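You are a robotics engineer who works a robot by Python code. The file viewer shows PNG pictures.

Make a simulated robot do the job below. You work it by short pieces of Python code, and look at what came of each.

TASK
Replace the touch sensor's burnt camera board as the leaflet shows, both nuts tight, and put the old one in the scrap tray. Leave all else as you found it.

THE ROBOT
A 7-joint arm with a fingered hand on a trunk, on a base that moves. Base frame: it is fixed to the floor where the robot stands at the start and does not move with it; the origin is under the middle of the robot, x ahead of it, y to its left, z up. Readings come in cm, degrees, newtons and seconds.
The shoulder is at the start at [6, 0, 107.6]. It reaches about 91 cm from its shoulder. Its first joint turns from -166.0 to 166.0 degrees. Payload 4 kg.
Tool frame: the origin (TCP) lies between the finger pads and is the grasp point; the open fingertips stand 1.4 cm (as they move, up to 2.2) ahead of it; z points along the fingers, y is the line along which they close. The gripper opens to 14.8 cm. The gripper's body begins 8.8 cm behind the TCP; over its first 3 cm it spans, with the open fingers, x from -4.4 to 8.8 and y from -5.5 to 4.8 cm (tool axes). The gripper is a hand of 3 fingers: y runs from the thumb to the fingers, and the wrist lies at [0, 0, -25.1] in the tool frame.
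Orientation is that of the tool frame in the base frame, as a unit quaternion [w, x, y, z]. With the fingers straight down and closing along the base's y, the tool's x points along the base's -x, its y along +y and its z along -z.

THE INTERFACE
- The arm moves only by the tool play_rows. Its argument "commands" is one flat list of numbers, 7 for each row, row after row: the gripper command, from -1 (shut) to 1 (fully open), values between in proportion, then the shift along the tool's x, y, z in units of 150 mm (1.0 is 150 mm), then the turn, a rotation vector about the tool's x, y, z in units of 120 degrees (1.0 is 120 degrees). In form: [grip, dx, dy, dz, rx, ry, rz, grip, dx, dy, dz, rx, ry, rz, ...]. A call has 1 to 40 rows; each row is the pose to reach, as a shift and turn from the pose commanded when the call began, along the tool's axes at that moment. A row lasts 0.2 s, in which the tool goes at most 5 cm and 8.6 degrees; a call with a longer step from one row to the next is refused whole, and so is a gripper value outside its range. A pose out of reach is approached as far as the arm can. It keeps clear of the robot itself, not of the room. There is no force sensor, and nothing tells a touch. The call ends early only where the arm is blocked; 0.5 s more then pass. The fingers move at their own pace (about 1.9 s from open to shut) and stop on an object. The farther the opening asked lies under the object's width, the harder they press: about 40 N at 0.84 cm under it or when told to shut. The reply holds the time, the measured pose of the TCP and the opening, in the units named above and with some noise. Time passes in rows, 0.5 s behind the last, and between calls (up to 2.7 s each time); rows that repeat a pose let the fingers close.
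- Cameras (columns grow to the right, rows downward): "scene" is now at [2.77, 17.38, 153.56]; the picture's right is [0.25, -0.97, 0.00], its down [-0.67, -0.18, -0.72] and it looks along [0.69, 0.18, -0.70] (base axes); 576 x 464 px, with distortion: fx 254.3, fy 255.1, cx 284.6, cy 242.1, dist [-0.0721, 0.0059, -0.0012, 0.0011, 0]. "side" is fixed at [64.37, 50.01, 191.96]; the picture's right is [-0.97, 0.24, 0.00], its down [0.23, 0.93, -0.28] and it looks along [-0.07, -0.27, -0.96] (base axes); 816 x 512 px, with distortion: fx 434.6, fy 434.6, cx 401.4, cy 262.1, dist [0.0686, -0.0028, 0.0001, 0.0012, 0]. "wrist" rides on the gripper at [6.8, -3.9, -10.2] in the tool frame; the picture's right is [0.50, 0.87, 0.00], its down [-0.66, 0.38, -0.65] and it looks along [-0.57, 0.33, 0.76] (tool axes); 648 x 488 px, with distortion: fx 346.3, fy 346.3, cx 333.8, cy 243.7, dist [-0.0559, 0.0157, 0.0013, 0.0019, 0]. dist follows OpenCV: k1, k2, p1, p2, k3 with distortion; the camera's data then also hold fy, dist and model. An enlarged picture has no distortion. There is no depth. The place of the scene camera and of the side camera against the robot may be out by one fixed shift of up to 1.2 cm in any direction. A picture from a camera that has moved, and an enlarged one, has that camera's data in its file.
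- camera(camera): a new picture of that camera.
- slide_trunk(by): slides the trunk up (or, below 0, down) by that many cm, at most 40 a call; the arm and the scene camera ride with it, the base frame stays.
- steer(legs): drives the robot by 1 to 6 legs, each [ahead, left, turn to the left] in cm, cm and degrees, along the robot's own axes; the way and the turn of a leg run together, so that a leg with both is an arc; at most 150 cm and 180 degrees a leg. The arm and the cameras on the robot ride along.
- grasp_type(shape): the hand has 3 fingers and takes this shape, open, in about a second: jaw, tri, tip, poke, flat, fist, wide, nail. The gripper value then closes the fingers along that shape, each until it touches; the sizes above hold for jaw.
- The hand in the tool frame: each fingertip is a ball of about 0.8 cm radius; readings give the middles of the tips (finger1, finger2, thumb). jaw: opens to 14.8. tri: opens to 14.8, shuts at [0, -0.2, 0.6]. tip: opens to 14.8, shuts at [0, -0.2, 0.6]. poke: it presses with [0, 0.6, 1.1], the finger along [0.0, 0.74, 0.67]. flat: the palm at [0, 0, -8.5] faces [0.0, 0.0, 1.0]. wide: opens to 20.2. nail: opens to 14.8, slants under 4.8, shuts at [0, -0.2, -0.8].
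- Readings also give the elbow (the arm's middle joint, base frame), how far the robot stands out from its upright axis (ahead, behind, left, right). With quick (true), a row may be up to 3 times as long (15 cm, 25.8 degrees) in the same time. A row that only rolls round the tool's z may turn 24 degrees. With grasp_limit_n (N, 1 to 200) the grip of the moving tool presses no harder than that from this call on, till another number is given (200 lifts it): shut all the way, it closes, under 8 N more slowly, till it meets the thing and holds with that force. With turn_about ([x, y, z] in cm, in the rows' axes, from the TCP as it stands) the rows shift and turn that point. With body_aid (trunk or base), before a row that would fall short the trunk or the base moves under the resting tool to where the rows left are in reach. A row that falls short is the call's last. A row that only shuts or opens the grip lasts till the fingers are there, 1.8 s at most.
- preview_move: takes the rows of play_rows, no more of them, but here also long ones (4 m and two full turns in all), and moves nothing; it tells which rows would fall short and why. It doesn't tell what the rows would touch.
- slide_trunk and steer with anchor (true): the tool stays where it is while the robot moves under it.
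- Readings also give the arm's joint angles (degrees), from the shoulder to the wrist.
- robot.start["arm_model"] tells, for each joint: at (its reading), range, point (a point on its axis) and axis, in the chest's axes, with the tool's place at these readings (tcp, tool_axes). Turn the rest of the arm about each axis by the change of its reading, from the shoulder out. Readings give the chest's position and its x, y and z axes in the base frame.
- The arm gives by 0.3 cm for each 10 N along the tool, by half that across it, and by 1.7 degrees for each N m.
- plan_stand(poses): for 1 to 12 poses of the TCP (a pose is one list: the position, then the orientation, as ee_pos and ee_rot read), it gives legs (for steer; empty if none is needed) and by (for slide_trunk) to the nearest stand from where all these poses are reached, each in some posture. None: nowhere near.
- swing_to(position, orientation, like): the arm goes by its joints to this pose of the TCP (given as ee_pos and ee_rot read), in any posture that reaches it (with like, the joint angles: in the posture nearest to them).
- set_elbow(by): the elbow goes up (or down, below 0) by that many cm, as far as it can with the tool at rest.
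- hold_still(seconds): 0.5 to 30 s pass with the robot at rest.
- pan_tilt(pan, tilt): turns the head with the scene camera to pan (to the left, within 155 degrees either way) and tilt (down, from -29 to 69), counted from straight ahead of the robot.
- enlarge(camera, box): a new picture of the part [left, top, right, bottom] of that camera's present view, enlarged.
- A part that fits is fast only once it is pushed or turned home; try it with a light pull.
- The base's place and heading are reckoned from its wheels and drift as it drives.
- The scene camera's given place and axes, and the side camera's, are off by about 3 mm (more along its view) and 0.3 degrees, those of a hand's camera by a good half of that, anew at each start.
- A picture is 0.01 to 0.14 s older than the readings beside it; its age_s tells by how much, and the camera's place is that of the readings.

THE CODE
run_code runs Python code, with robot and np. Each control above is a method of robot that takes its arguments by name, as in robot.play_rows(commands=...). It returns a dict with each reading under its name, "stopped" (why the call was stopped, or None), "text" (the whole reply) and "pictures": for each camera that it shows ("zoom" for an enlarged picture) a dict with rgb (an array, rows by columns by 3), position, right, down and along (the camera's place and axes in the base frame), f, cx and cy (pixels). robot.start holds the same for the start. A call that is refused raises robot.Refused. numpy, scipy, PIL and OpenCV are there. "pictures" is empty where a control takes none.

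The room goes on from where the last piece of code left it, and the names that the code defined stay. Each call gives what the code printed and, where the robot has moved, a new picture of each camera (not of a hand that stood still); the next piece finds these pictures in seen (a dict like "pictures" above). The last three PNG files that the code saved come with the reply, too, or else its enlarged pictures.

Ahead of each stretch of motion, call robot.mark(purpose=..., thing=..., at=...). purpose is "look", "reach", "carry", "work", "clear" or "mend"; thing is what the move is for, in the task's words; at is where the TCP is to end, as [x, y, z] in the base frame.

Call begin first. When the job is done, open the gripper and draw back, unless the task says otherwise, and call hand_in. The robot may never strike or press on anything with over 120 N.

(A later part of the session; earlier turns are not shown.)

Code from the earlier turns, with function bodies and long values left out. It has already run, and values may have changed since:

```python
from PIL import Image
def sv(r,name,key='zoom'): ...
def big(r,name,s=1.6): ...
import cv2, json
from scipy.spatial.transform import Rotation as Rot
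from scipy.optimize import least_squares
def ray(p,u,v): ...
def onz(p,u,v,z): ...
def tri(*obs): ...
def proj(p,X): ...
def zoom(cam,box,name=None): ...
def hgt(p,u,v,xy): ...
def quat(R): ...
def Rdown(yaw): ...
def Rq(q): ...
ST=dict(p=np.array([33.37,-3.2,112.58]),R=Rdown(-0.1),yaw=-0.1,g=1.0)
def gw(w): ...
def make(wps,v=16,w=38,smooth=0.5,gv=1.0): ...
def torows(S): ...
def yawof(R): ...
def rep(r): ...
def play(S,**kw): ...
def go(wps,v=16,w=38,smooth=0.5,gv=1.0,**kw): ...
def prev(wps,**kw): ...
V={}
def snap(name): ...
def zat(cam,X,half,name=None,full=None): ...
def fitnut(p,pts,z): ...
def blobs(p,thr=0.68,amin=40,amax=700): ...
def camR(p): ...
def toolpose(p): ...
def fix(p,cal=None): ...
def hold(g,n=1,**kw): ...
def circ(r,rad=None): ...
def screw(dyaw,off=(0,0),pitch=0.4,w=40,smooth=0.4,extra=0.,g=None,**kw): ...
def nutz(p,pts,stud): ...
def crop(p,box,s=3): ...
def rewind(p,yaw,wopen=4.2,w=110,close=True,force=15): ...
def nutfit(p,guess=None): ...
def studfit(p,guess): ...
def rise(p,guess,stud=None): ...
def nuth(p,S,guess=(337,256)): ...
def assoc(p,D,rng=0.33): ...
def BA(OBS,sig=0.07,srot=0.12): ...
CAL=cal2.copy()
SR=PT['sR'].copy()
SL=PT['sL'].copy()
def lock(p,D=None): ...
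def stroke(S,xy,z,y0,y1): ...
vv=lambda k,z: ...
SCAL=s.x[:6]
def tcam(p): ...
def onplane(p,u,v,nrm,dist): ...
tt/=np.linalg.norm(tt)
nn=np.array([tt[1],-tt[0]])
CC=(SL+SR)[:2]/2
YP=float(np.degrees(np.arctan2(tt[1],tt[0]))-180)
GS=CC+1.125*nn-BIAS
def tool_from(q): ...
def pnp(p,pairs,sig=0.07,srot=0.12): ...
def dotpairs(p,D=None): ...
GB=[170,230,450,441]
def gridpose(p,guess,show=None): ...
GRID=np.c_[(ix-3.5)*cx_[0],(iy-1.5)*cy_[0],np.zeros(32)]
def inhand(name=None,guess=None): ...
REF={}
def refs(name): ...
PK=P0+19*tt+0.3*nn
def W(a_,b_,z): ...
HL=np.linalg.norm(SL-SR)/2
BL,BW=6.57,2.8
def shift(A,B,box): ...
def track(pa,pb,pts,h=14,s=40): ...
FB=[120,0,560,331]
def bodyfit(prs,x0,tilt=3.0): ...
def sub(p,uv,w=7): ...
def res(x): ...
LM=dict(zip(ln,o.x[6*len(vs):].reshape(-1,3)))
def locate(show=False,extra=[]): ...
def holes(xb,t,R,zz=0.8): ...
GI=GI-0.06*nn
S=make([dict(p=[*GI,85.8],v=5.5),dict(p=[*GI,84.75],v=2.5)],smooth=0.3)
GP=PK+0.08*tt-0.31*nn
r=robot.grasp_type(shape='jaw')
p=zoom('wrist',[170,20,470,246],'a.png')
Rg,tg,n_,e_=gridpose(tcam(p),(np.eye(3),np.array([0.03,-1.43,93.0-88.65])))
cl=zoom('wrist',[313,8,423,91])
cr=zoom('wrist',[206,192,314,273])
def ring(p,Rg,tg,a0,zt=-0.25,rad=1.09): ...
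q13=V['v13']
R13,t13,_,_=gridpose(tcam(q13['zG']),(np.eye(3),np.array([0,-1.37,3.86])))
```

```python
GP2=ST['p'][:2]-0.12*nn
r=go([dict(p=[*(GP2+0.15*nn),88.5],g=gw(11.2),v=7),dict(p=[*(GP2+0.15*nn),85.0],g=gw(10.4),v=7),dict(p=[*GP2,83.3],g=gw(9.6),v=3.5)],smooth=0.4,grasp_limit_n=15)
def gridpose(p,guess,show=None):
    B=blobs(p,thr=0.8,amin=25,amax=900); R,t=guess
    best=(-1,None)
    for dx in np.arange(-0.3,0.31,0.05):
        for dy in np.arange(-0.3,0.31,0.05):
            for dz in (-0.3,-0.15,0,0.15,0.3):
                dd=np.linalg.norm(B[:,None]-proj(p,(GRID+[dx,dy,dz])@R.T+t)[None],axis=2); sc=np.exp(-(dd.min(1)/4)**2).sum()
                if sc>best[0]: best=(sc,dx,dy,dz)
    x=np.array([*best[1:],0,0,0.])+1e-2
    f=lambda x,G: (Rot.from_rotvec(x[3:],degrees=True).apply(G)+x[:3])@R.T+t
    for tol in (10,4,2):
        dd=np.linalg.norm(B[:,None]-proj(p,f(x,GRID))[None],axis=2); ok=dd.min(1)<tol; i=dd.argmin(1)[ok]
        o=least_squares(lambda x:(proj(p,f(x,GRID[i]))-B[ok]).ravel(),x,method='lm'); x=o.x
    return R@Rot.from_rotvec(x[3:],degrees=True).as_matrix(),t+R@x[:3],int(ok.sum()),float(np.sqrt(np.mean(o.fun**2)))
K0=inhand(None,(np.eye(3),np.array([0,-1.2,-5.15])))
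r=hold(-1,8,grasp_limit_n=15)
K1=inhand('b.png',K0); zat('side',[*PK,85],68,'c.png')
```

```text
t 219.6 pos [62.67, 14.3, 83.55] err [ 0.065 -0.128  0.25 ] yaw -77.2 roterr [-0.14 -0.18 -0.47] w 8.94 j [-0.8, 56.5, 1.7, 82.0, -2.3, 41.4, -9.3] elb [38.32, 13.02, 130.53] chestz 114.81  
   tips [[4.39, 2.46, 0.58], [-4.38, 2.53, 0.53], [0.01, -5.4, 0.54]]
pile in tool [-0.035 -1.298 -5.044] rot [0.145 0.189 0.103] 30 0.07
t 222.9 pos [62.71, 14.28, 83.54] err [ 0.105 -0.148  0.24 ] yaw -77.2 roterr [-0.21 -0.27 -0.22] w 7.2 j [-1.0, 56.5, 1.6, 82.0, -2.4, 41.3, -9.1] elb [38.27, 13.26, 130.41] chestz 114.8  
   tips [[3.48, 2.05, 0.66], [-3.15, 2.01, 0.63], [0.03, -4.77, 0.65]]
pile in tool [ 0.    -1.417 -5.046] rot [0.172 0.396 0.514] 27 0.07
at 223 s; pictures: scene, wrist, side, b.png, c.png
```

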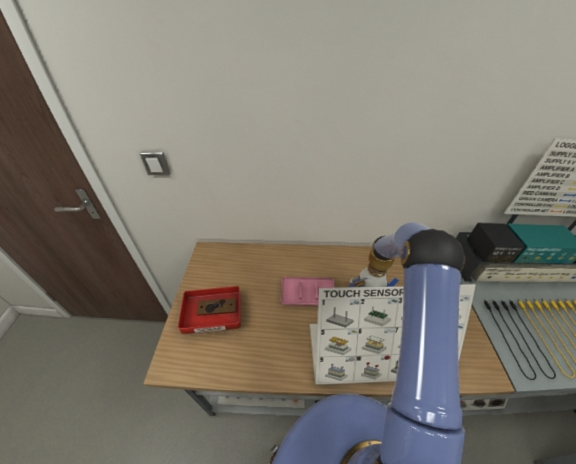

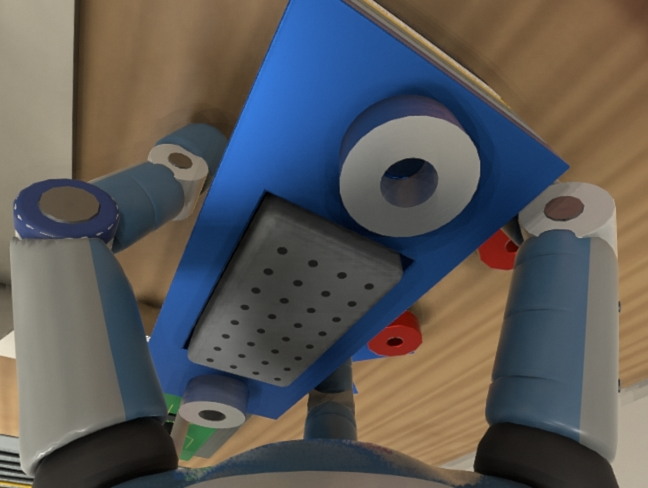

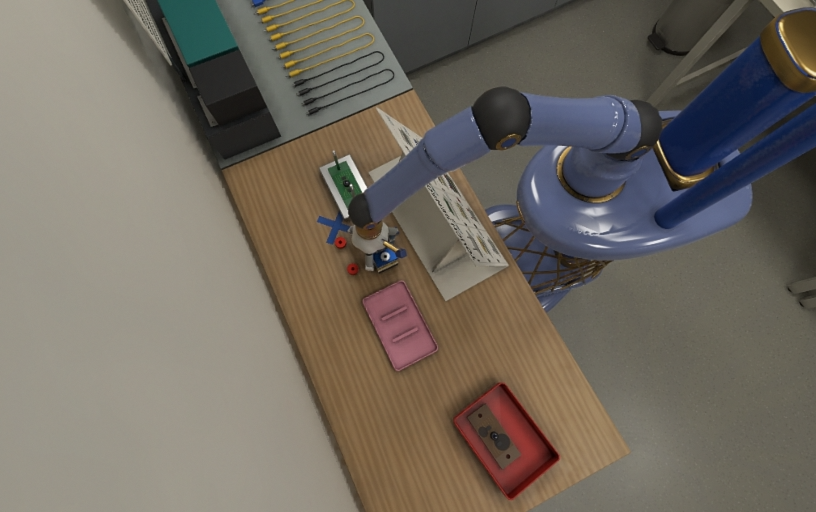

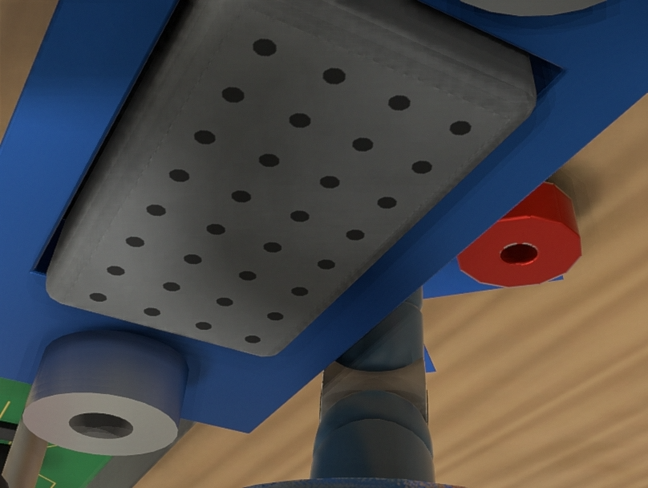

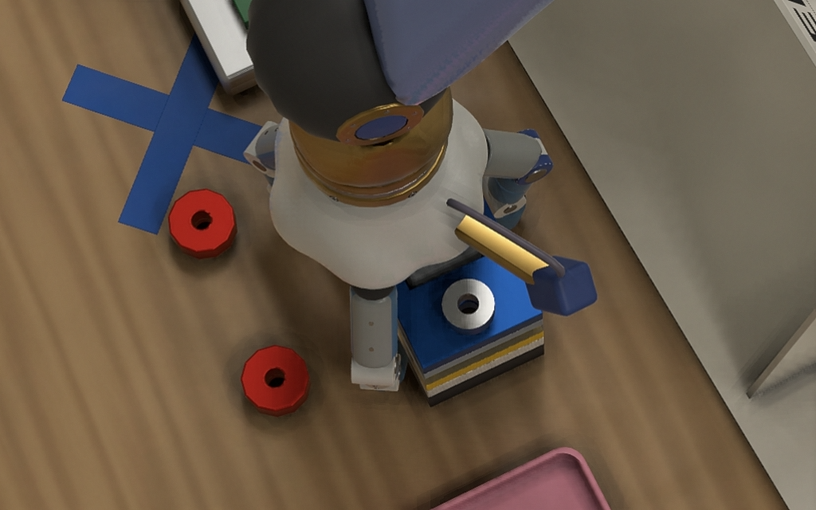

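```python
robot.mark(purpose='carry',thing='pile of plates with the collars: back onto the studs',at=[*map(float,GS),86.5])
r=go([dict(p=[*GP2,83.62],T=0.6),dict(p=[*GP2,83.7],T=0.6),dict(p=[*GP2,84.8],T=0.8)],smooth=0.2)
K2=inhand('b.png',K1); zat('side',[*(PK+4*tt),85],40,'c.png')
```

```text
t 225.5 pos [62.62, 14.17, 84.85] err [ 0.015 -0.258  0.05 ] yaw -77.2 roterr [-0.14 -0.18 -0.31] w 6.58 j [-0.9, 54.8, 1.7, 82.6, -2.3, 42.5, -9.2] elb [37.96, 13.13, 131.16] chestz 114.8  
   tips [[2.68, 1.59, 0.56], [-2.41, 1.65, 0.54], [0.02, -4.95, 0.64]]
pile in tool [ 0.011 -1.78  -5.056] rot [-0.146  0.539 -0.052] 29 0.07
at 225 s; pictures: scene, wrist, side, b.png, c.png
```

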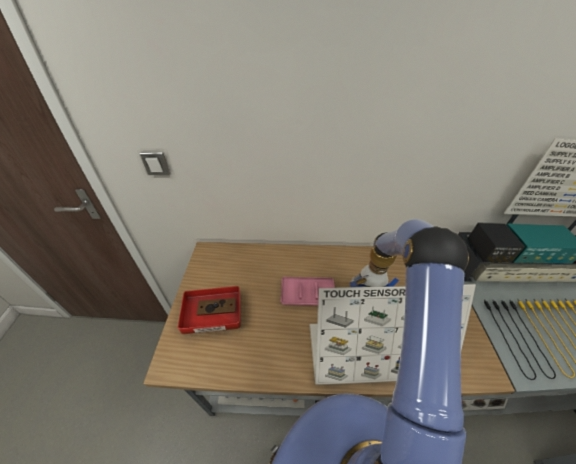

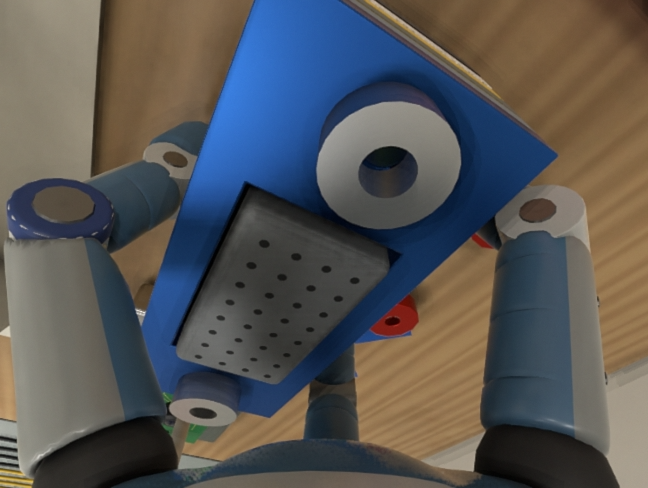

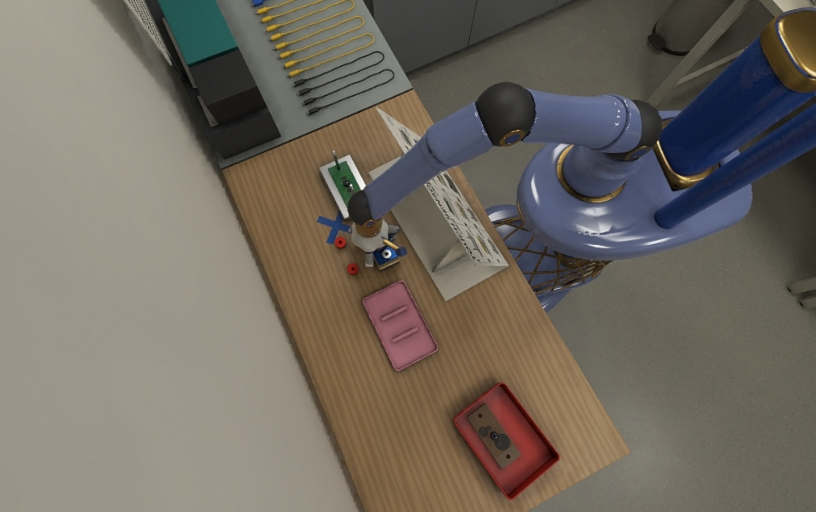

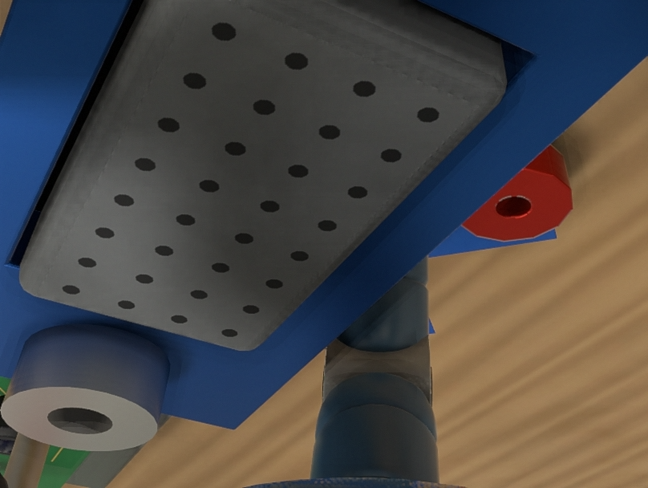

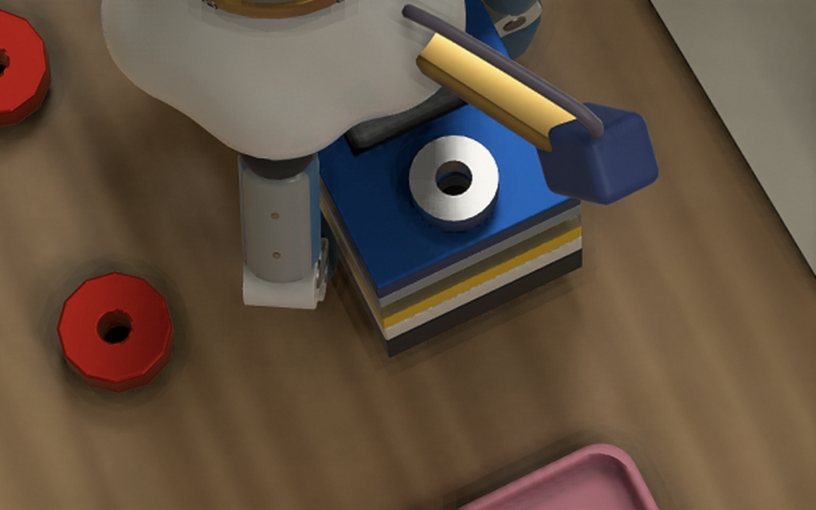

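```python
GT=CC+1.77*nn-np.array([0.16,-0.07])
r=go([dict(p=[*GP2,97.3],v=8),dict(p=[*GT,97.3],v=9),dict(p=[*GT,96.1],v=3)],smooth=0.7)
K3=inhand('b.png',K2); t,R=locate('a.png')
def pileholes(K,t,R):
    Rh,th=K; out=[]
    for zz in (6.78,0.0):
        for sgn,S_ in ((1,SL),(-1,SR)):
            h=t+R@(th+Rh@np.array([sgn*HL,0,zz]))-S_; out.append([h[:2]@tt,h[:2]@nn,h[2]])
    out=np.array(out); print('holes minus studs (along, across, up): bottom L,R; top L,R\n',out); return out
hh=pileholes(K3,t,R)
s_=zoom('side',[280,120,440,220]); Image.fromarray(np.vstack([REF['top']['side']['rgb'],s_['rgb']])).save('c.png')
```

```text
t 230.7 pos [67.23, -4.15, 96.02] err [ 0.031 -0.109 -0.08 ] yaw -77.2 roterr [-0.14 -0.18 -0.31] w 6.58 j [16.4, 55.9, 1.5, 57.7, -1.5, 66.2, -27.7] elb [36.97, 4.25, 130.54] chestz 114.84  
   tips [[2.68, 1.59, 0.56], [-2.41, 1.65, 0.54], [0.02, -4.95, 0.64]]
pile in tool [ 0.011 -1.796 -5.037] rot [-0.237  0.516 -0.116] 31 0.08
located by ['F', 'Xa', 'Xb', 'Xc', 'Xd'] [0.  0.2 0.1 0.1 0.2] tool [67.262 -4.048 96.031] tool-cmd [ 0.063 -0.007 -0.069] rot [-0.263 -0.233 -0.31 ]
holes minus studs (along, across, up): bottom L,R; top L,R
 [[ 0.156 -0.056  0.601]
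 [ 0.156 -0.09   0.569]
 [ 0.131 -0.104  7.381]
 [ 0.131 -0.139  7.349]]
at 231 s; pictures: scene, wrist, side, b.png, a.png, c.png
```

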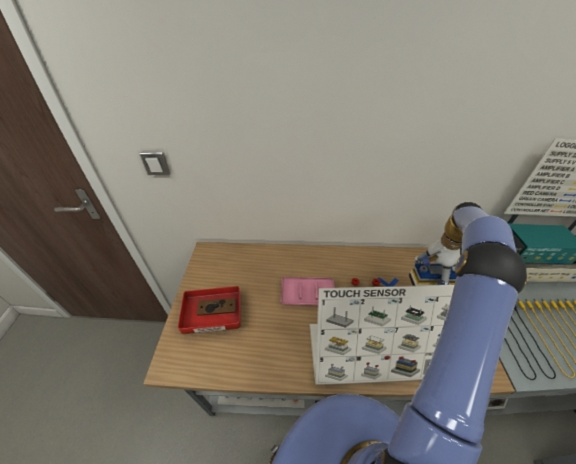

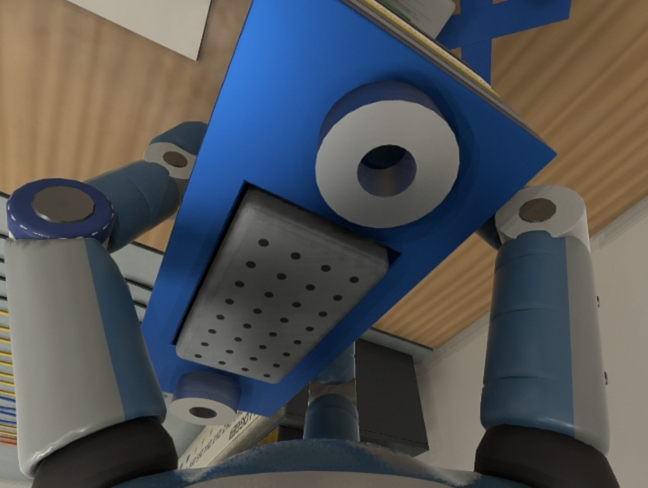

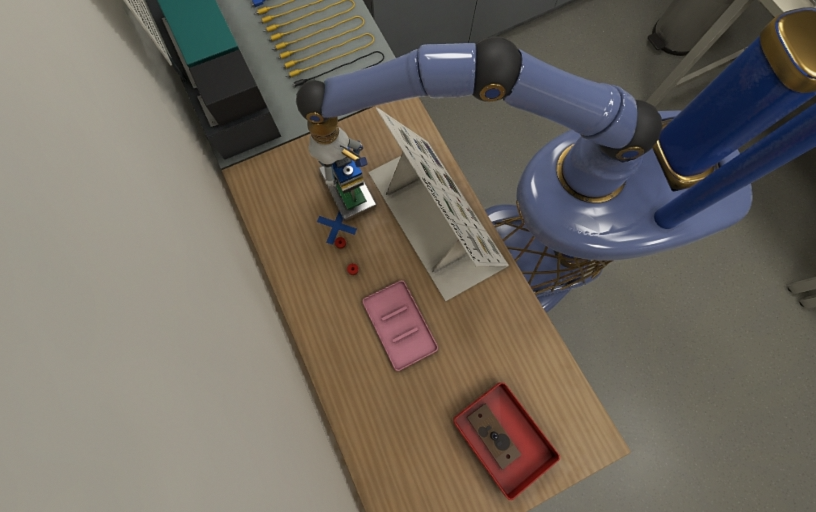

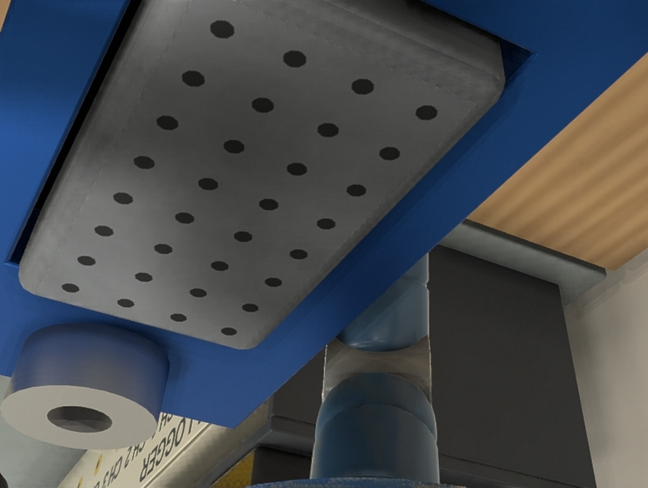

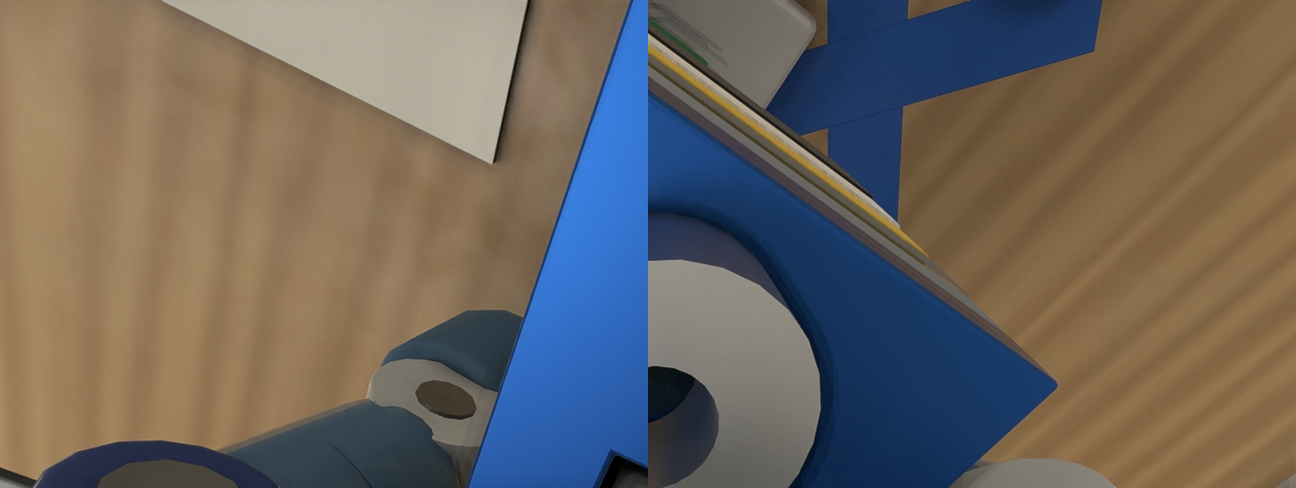

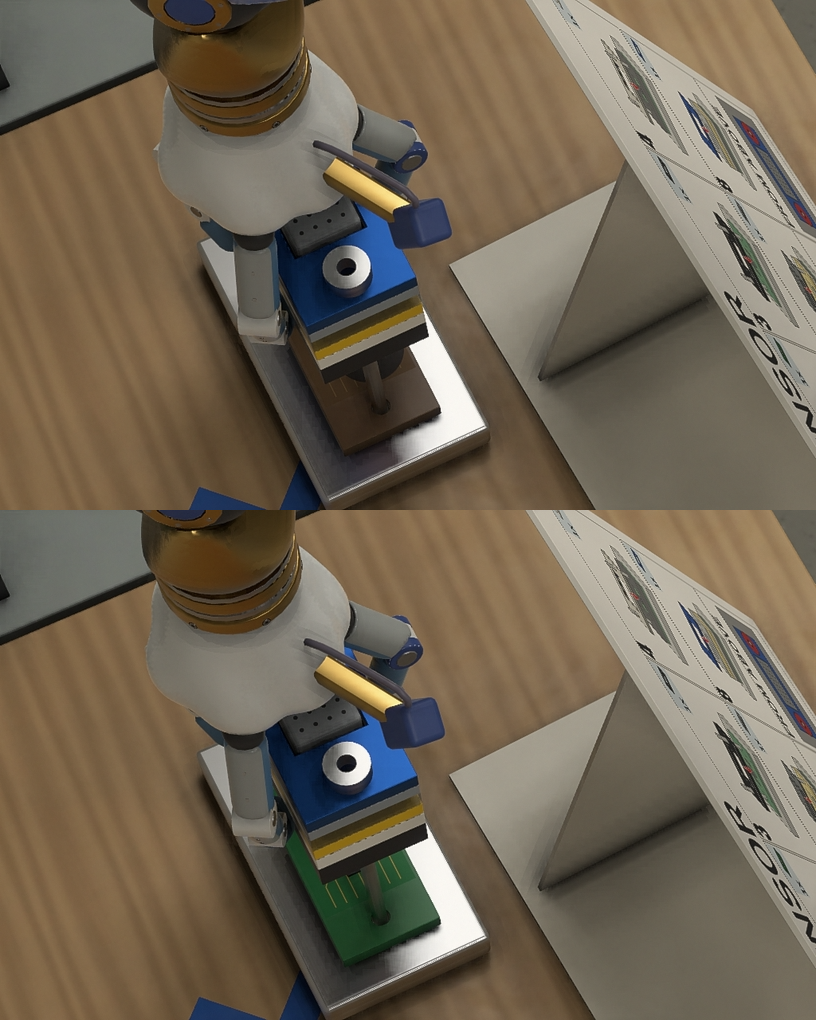

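```python
def sidecheck(s_,K,t,R):
    ref=REF['top']; t0,R0=ref['pose']; Rh0,th0=ref['H']; Rh,th=K
    c0=[(324,381),(428,337),(309,334),(416,284)]; body=[(BL,BW,6.78),(BL,-BW,6.78),(BL,BW,0.56),(BL,-BW,0.56)]
    T=track(ref['side'],s_,c0,h=6,s=45); 
    for c,b_,tr in zip(c0,body,T):
        X0=t0+R0@(th0+Rh0@np.array(b_)); X1=t+R@(th+Rh@np.array(b_))
        a0=onz(fix(ref['side'],SCAL),*c,X0[2]); a1=onz(fix(s_,SCAL),*tr[:2],X1[2])
        print('corner',b_,'match %.2f'%tr[2],'moved since lift-off: side',((a1-a0)[:2]@np.c_[tt,nn]).round(2),'wrist',((X1-X0)[:2]@np.c_[tt,nn]).round(2),'dz %.2f'%(X1-X0)[2])
sidecheck(s_,K3,t,R)
Image.fromarray(np.hstack([crop(REF['top']['side'],(290,250,450,400),4),crop(s_,(290,240,450,390),4)])).save('a.png')
```

```text
corner (6.57, 2.8, 6.78) match 0.81 moved since lift-off: side [0.13 0.02] wrist [0.09 0.01] dz 1.31
corner (6.57, -2.8, 6.78) match 0.94 moved since lift-off: side [0.15 0.03] wrist [0.12 0.01] dz 1.20
corner (6.57, 2.8, 0.56) match 0.92 moved since lift-off: side [ 0.12 -0.05] wrist [ 0.13 -0.11] dz 1.31
corner (6.57, -2.8, 0.56) match 0.98 moved since lift-off: side [ 0.14 -0.11] wrist [ 0.15 -0.11] dz 1.20
at 231 s; pictures: a.png
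```

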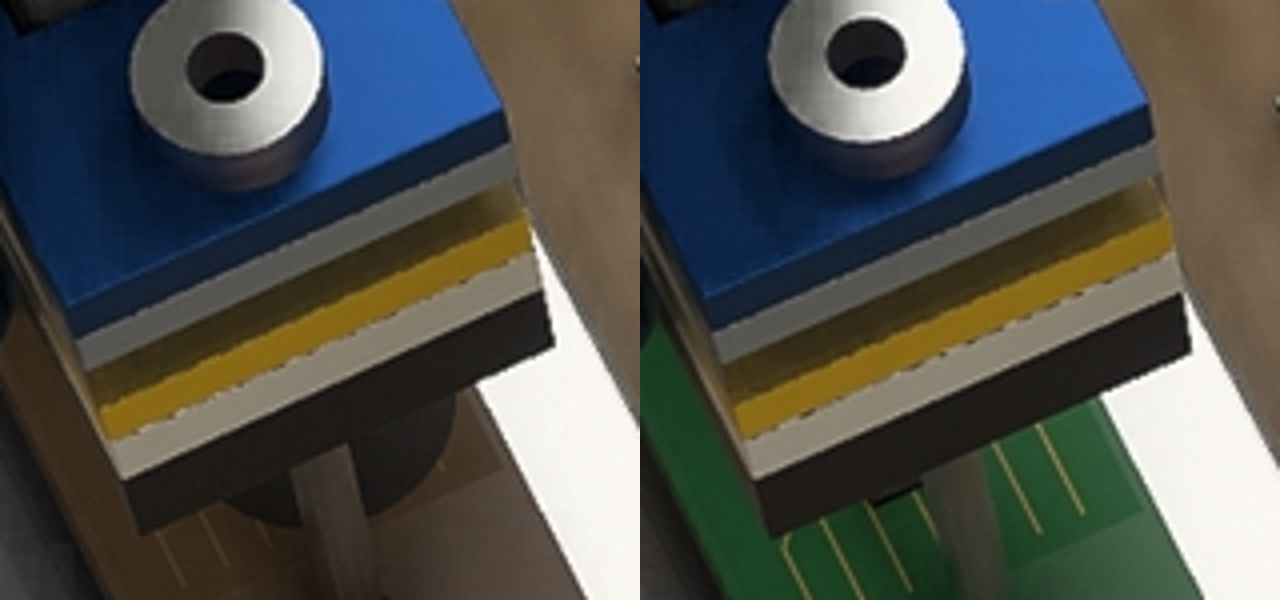

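```python
GT=GT-0.10*tt+0.02*nn
r=go([dict(p=[*GT,95.7],T=0.2)],smooth=0.2)
K4=inhand(None,K3); t,R=locate(); hh=pileholes(K4,t,R); s_=zoom('side',[280,120,440,220],'c.png'); sidecheck(s_,K4,t,R)
```

```text
t 231.6 pos [67.36, -4.2, 95.67] err [ 0.119 -0.066 -0.03 ] yaw -77.2 roterr [-0.14 -0.18 -0.31] w 6.58 j [16.4, 56.7, 1.5, 56.8, -1.5, 66.3, -27.7] elb [37.23, 4.06, 130.26] chestz 114.84  
   tips [[2.68, 1.59, 0.56], [-2.41, 1.65, 0.54], [0.02, -4.95, 0.64]]
pile in tool [ 0.011 -1.796 -5.036] rot [-0.235  0.522 -0.124] 31 0.09
located by ['F', 'Xa', 'Xb', 'Xc', 'Xd'] [0.1 0.1 0.2 0.2 0.2] tool [67.463 -4.187 95.628] tool-cmd [ 0.222 -0.053 -0.072] rot [-0.243 -0.217 -0.314]
holes minus studs (along, across, up): bottom L,R; top L,R
 [[-0.024  0.109  0.201]
 [-0.024  0.074  0.164]
 [-0.051  0.062  6.981]
 [-0.051  0.028  6.943]]
corner (6.57, 2.8, 6.78) match 0.95 moved since lift-off: side [-0.03  0.18] wrist [-0.08  0.17] dz 0.91
corner (6.57, -2.8, 6.78) match 0.99 moved since lift-off: side [-0.02  0.18] wrist [-0.06  0.17] dz 0.80
corner (6.57, 2.8, 0.56) match 0.92 moved since lift-off: side [-0.07  0.11] wrist [-0.05  0.06] dz 0.91
corner (6.57, -2.8, 0.56) match 0.97 moved since lift-off: side [-0.05  0.05] wrist [-0.03  0.06] dz 0.80
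at 232 s; pictures: scene, wrist, side, c.png
```

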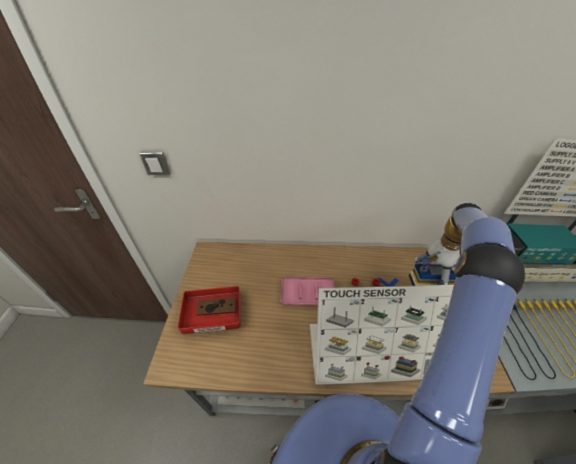

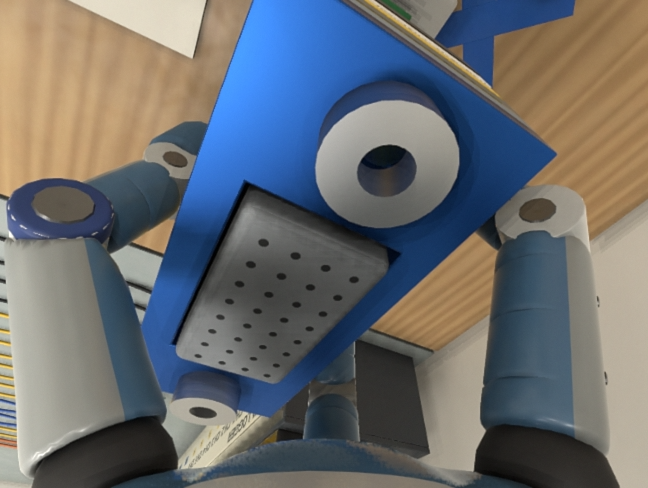

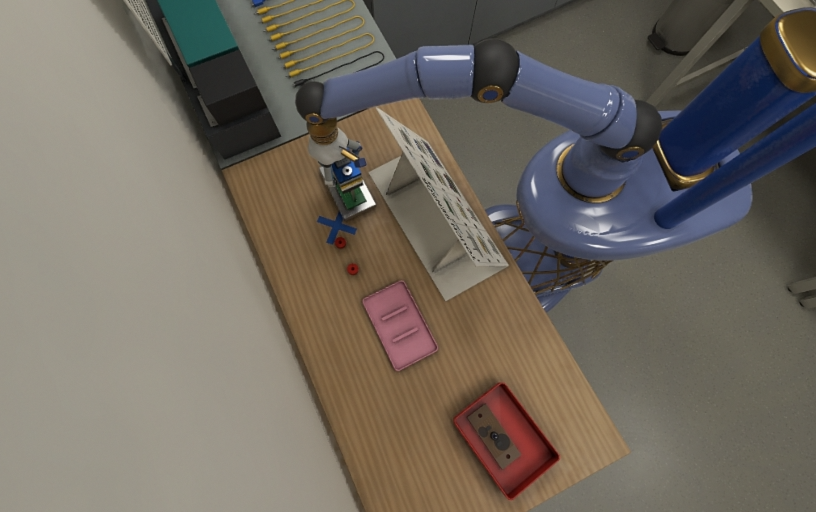

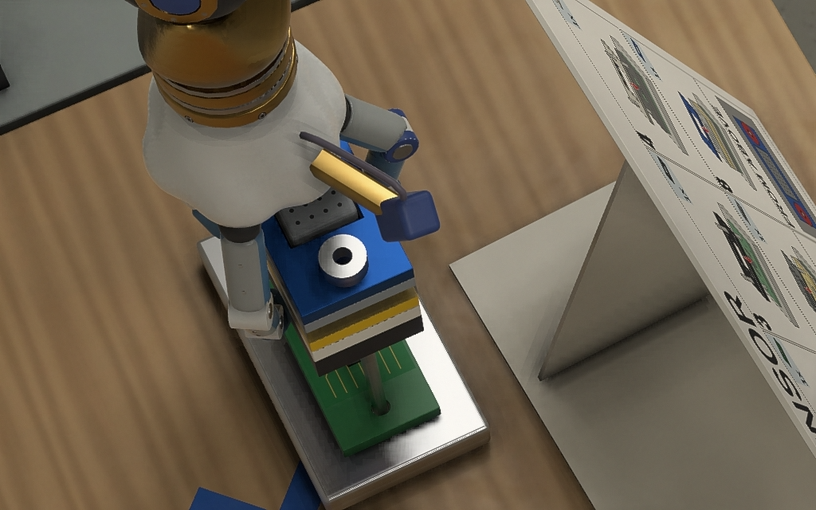

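```python
GT=GT-0.07*nn
r=go([dict(p=[*GT,95.62],T=0.15),dict(p=[*GT,94.7],v=1.3)],smooth=0.2)
K5=inhand(None,K4); t,R=locate(); hh=pileholes(K5,t,R); s_=zoom('side',[280,120,440,220],'c.png')
```

```text
t 233.7 pos [67.21, -4.19, 94.68] err [ 0.038 -0.04  -0.02 ] yaw -77.2 roterr [-0.3  -0.2  -0.22] w 6.56 j [16.4, 56.9, 1.5, 58.0, -1.6, 64.8, -27.7] elb [37.28, 4.19, 129.86] chestz 114.84  
   tips [[2.68, 1.59, 0.56], [-2.41, 1.65, 0.54], [0.02, -4.95, 0.64]]
pile in tool [ 0.004 -1.794 -5.033] rot [-0.249  0.43  -0.147] 28 0.07
located by ['Xf'] [0.] tool [67.114 -4.06  94.773] tool-cmd [-0.058  0.09   0.073] rot [-0.266 -0.131 -0.245]
holes minus studs (along, across, up): bottom L,R; top L,R
 [[ 0.158 -0.211 -0.665]
 [ 0.158 -0.228 -0.684]
 [ 0.141 -0.249  6.115]
 [ 0.141 -0.266  6.096]]
at 234 s; pictures: scene, wrist, side, c.png
```

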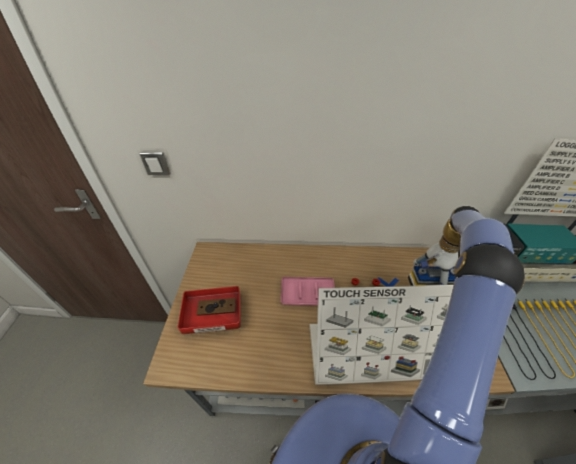

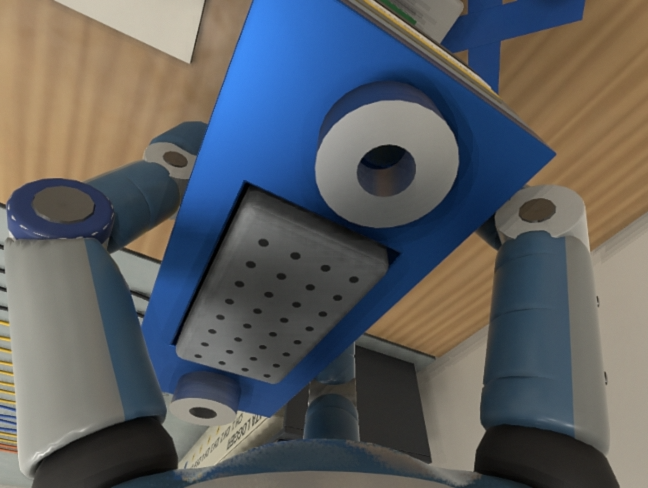

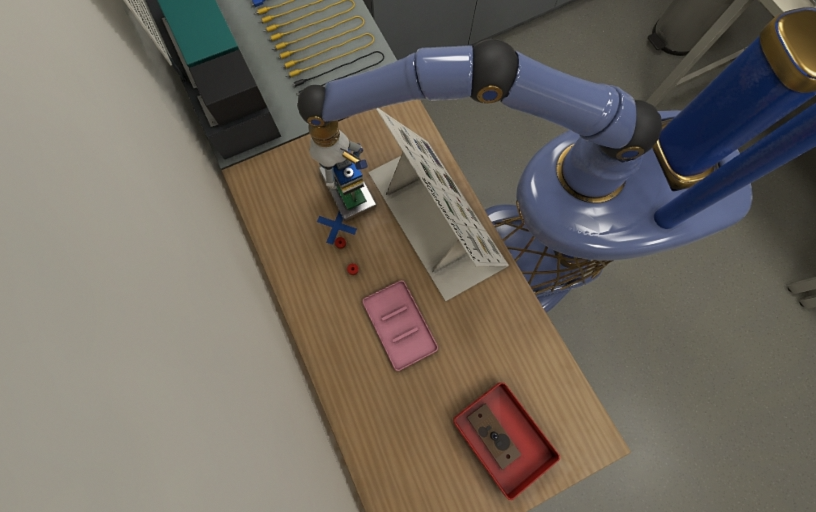

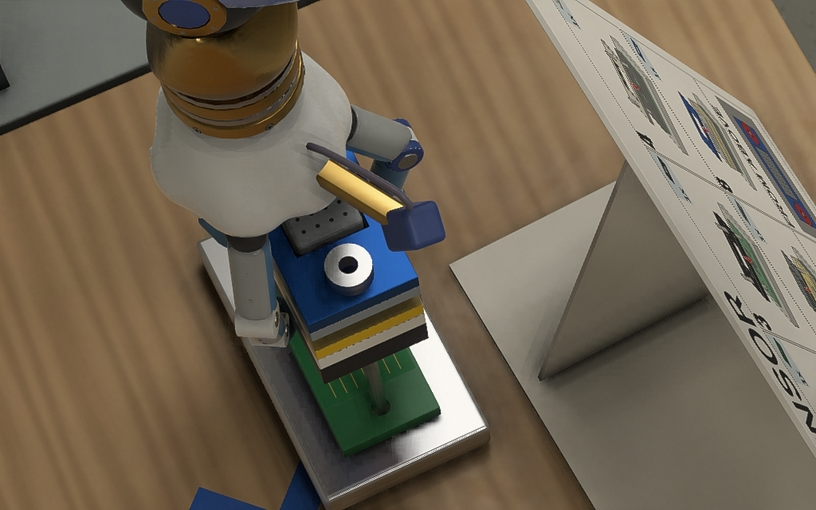

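```python
Kp=K5
for zt in (91.7,88.6):
    r=go([dict(p=[*GT,zt],v=2.2)],smooth=0.3)
    K=inhand('b.png',Kp); cl=zoom('wrist',[295,65,485,245],'a.png')
    if np.linalg.norm(K[1]-K5[1])>0.22: print('pile moved in the grip'); break
    Kp=K
zoom('side',[280,140,416,225],'c.png')
```

```text
t 235.9 pos [67.15, -4.13, 91.54] err [-0.022  0.02  -0.16 ] yaw -77.2 roterr [-0.02  0.16 -0.06] w 6.24 j [16.5, 59.6, 1.5, 58.6, -1.6, 62.0, -27.9] elb [37.62, 3.62, 128.8] chestz 114.79  
   tips [[2.08, 1.77, 0.33], [-1.69, 1.75, 0.3], [-0.04, -4.69, 0.48]]
Traceback (most recent call last):
  File "code86", line 5, in <module>
    K=inhand('b.png',Kp); cl=zoom('wrist',[295,65,485,245],'a.png')
  File "code40", line 23, in inhand
    R,t,n,e=gridpose(tcam(p),g); print('pile in tool',t,'rot',Rot.from_matrix(R).as_rotvec(degrees=True),n,round(e,2)); return R,t
            ~~~~~~~~^^^^^^^^^^^
  File "code80", line 16, in gridpose
    o=least_squares(lambda x:(proj(p,f(x,GRID[i]))-B[ok]).ravel(),x,method='lm'); x=o.x
ValueError: Method 'lm' doesn't work when the number of residuals is less than the number of variables.
at 236 s; pictures: scene, wrist, side, b.png
```

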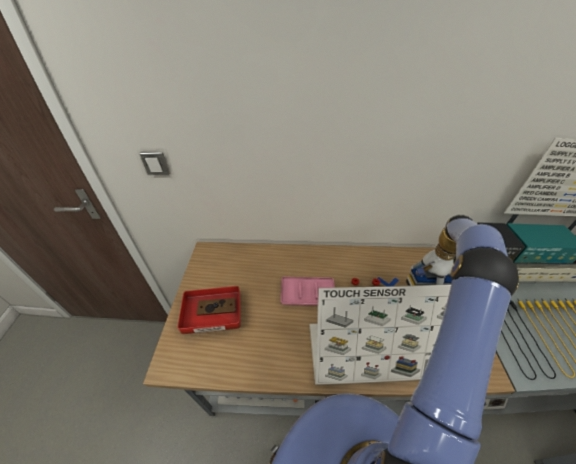

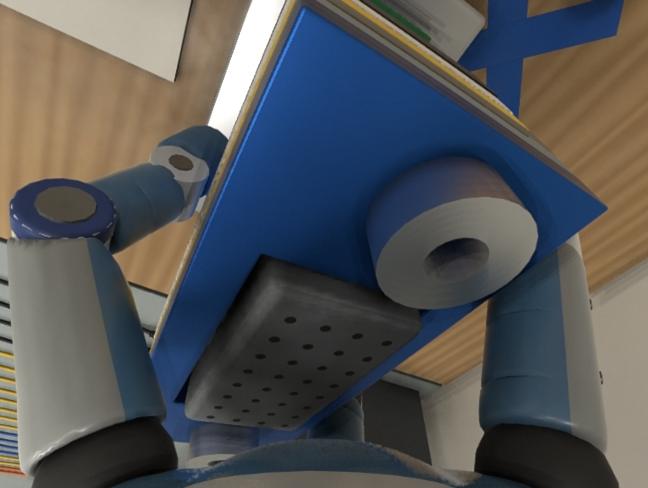

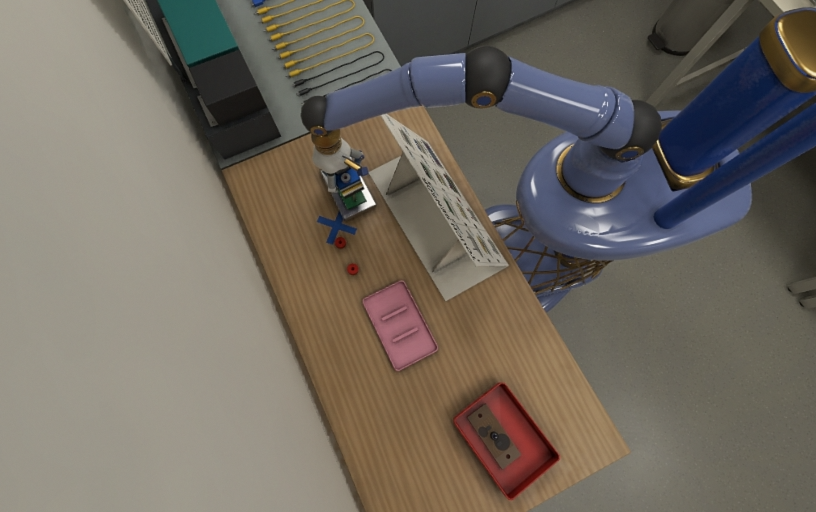

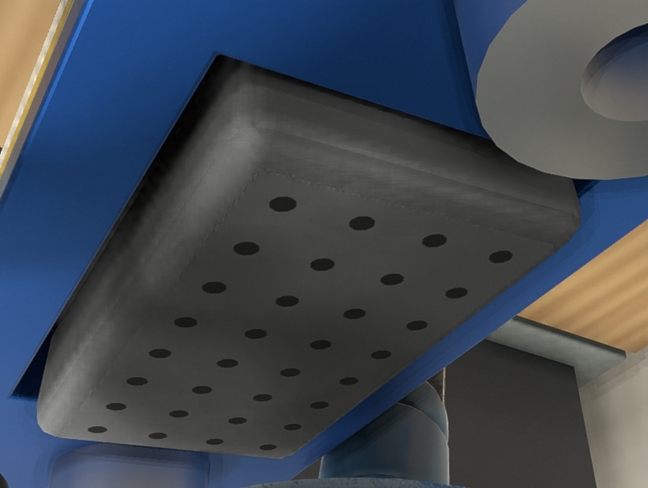

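```python
s6=zoom('side',[322,155,378,211],'a.png')
pz=zoom('wrist',[170,280,450,488],'b.png')
zoom('wrist',[150,0,648,375],'c.png')
B=blobs(pz,thr=0.8,amin=25,amax=900); print(len(B))
pg=zoom('wrist',GB)
px=[(283,203),(361,223),(434,240),(501,256),(246,248),(322,264),(392,279),(456,293),(97,429),(157,435),(214,441),(267,447)]
gx=[(3.5,-1.5),(3.5,-.5),(3.5,.5),(3.5,1.5),(2.5,-1.5),(2.5,-.5),(2.5,.5),(2.5,1.5),(-3.5,-1.5),(-3.5,-.5),(-3.5,.5),(-3.5,1.5)]
xk=bodyfit([(pg,(g[0]*0.701,g[1]*0.701,0),uv,1) for g,uv in zip(gx,px)],[0,-1,-6.5,0,0,0],30)
```

```text
7
pose [-0.108 -1.012 -6.406  5.738  0.535  0.04 ] rms 0.29
at 236 s; pictures: a.png, b.png, c.png
```

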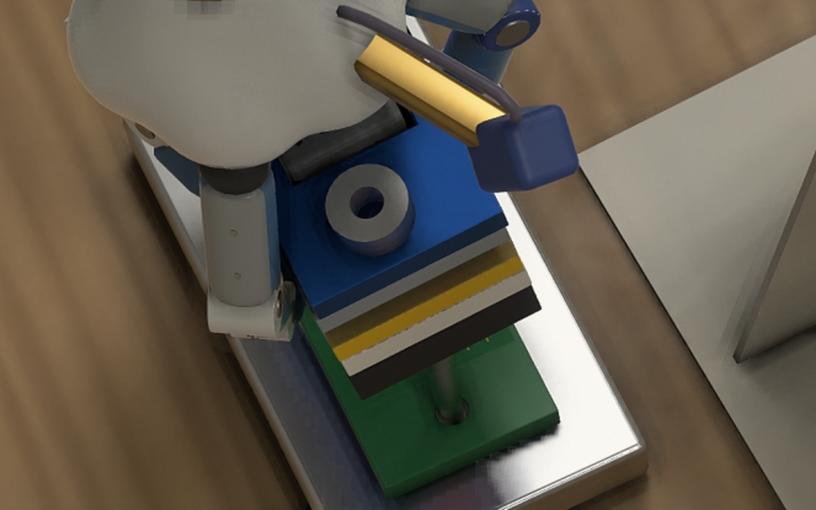

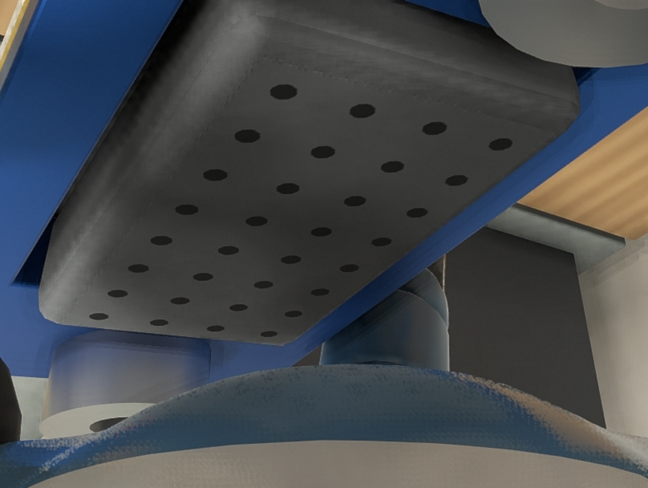

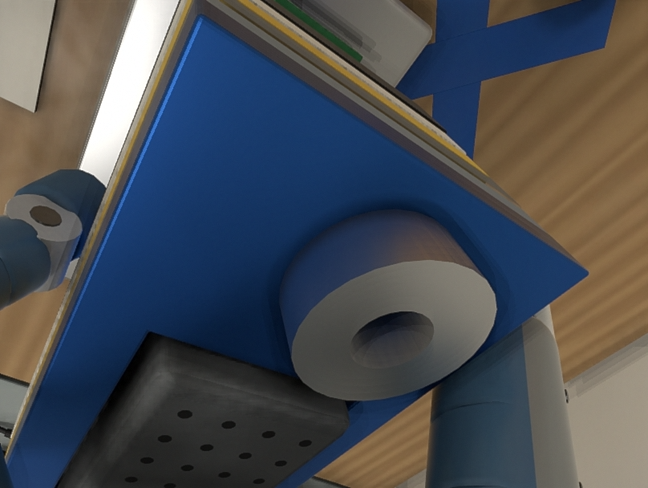

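```python
def corner(p,uv,rad=22):
    g=p['rgb'].astype(np.float32); g=cv2.GaussianBlur(g[...,2]-0.6*g[...,0],(0,0),1.2)
    E=cv2.cornerMinEigenVal(g,7,5); u,v=int(uv[0]),int(uv[1]); u0,v0=max(u-rad,3),max(v-rad,3); Ez=E[v0:min(v+rad,484),u0:min(u+rad,644)]
    j,i=np.unravel_index(Ez.argmax(),Ez.shape); return sub(p,(u0+i,v0+j),7)
def locate(show=False):
    P={'A':zoom('wrist',[0,0,260,196]),'B':zoom('wrist',[388,0,648,196])}; obs=[]
    pre={n:proj(fix(P['A' if n=='F' else 'B']),X)[0] for n,X in LM.items()}
    vis=[n for n in pre if 12<pre[n][0]<636 and 12<pre[n][1]<476]
    got={n:corner(P['A' if n=='F' else 'B'],pre[n],16) for n in vis}; d_=np.array([got[n]-pre[n] for n in vis])
    sc=[(np.linalg.norm(d_-x,axis=1)<4).sum() for x in d_]; m=d_[int(np.argmax(sc))]
    obs=[(n,P['A' if n=='F' else 'B'],LM[n],got[n]) for n,x in zip(vis,d_) if np.linalg.norm(x-m)<5]
    while True:
        x,er=pnp(None,[(p,X,uv,0.4) for n,p,X,uv in obs],0.1,0.13)
        e_=[np.linalg.norm(proj(fix(p,CAL+x),X)[0]-uv) for n,p,X,uv in obs]
        if max(e_)<1.2 or len(obs)<=3: break
        obs.pop(int(np.argmax(e_)))
    t,R=tool_from(fix(P['A'],CAL+x)); print('located by',[o_[0] for o_ in obs],np.round(e_,1),'tool',t,'tool-cmd',t-ST['p'],'rot',Rot.from_matrix(R@Rdown(ST['yaw']).T).as_rotvec(degrees=True))
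    if show: Image.fromarray(np.hstack([P['A']['rgb'],P['B']['rgb']])).save(show)
    return t,R
t,R=locate('a.png'); KJ=(Rot.from_rotvec(xk[3:],degrees=True).as_matrix(),xk[:3])
def axis(K,t,R):
    Rh,th=K
    for nme,zz in (('black bottom',6.78),('white bottom',5.18),('yellow bottom',4.18),('clear bottom',3.35),('gel bottom',2.3),('blue bottom',1.45),('collar bottom',0.56)):
        o_=[]
        for sgn,S_ in ((1,SL),(-1,SR)):
            h=t+R@(th+Rh@np.array([sgn*HL,0,zz]))-S_; o_+=[h[:2]@tt,h[:2]@nn,h[2]]
        print('%-14s'%nme,np.round(o_,2))
    print('pile rot in world (about along, across, down)',Rot.from_matrix(Rdown(YP).T@R@Rh).as_rotvec(degrees=True))
axis(KJ,t,R)
im=Image.fromarray(s6['rgb']); from PIL import ImageDraw; im=im.resize((1632,1020),Image.BICUBIC); dr=ImageDraw.Draw(im); q=fix(s6,SCAL)
for zz in (0.56,1.45,2.3,3.35,4.18,5.18,6.78):
    uv=proj(q,[t+R@(KJ[1]+KJ[0]@np.array([BL,s_*BW,zz])) for s_ in (1,-1)])*2+0.5
    for u,v in uv: dr.ellipse([u-3,v-3,u+3,v+3],fill='red')
im.crop((500,250,1300,1020)).save('b.png')
```

```text
located by ['F', 'Xa', 'Xb', 'Xc', 'Xd'] [0.  0.2 0.  0.2 0.1] tool [67.187 -4.123 91.519] tool-cmd [ 0.015  0.027 -0.181] rot [-0.024  0.148 -0.147]
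black bottom   [-0.01 -0.07 -2.47 -0.01 -0.11 -2.56]
white bottom   [-0.03  0.09 -0.88 -0.03  0.05 -0.97]
yellow bottom  [-0.04  0.2   0.12 -0.04  0.16  0.03]
clear bottom   [-0.05  0.28  0.94 -0.05  0.24  0.85]
gel bottom     [-0.06  0.39  1.99 -0.06  0.35  1.9 ]
blue bottom    [-0.07  0.48  2.83 -0.07  0.44  2.74]
collar bottom  [-0.08  0.57  3.72 -0.07  0.53  3.63]
pile rot in world (about along, across, down) [5.888 0.552 0.187]
at 236 s; pictures: a.png, b.png
```

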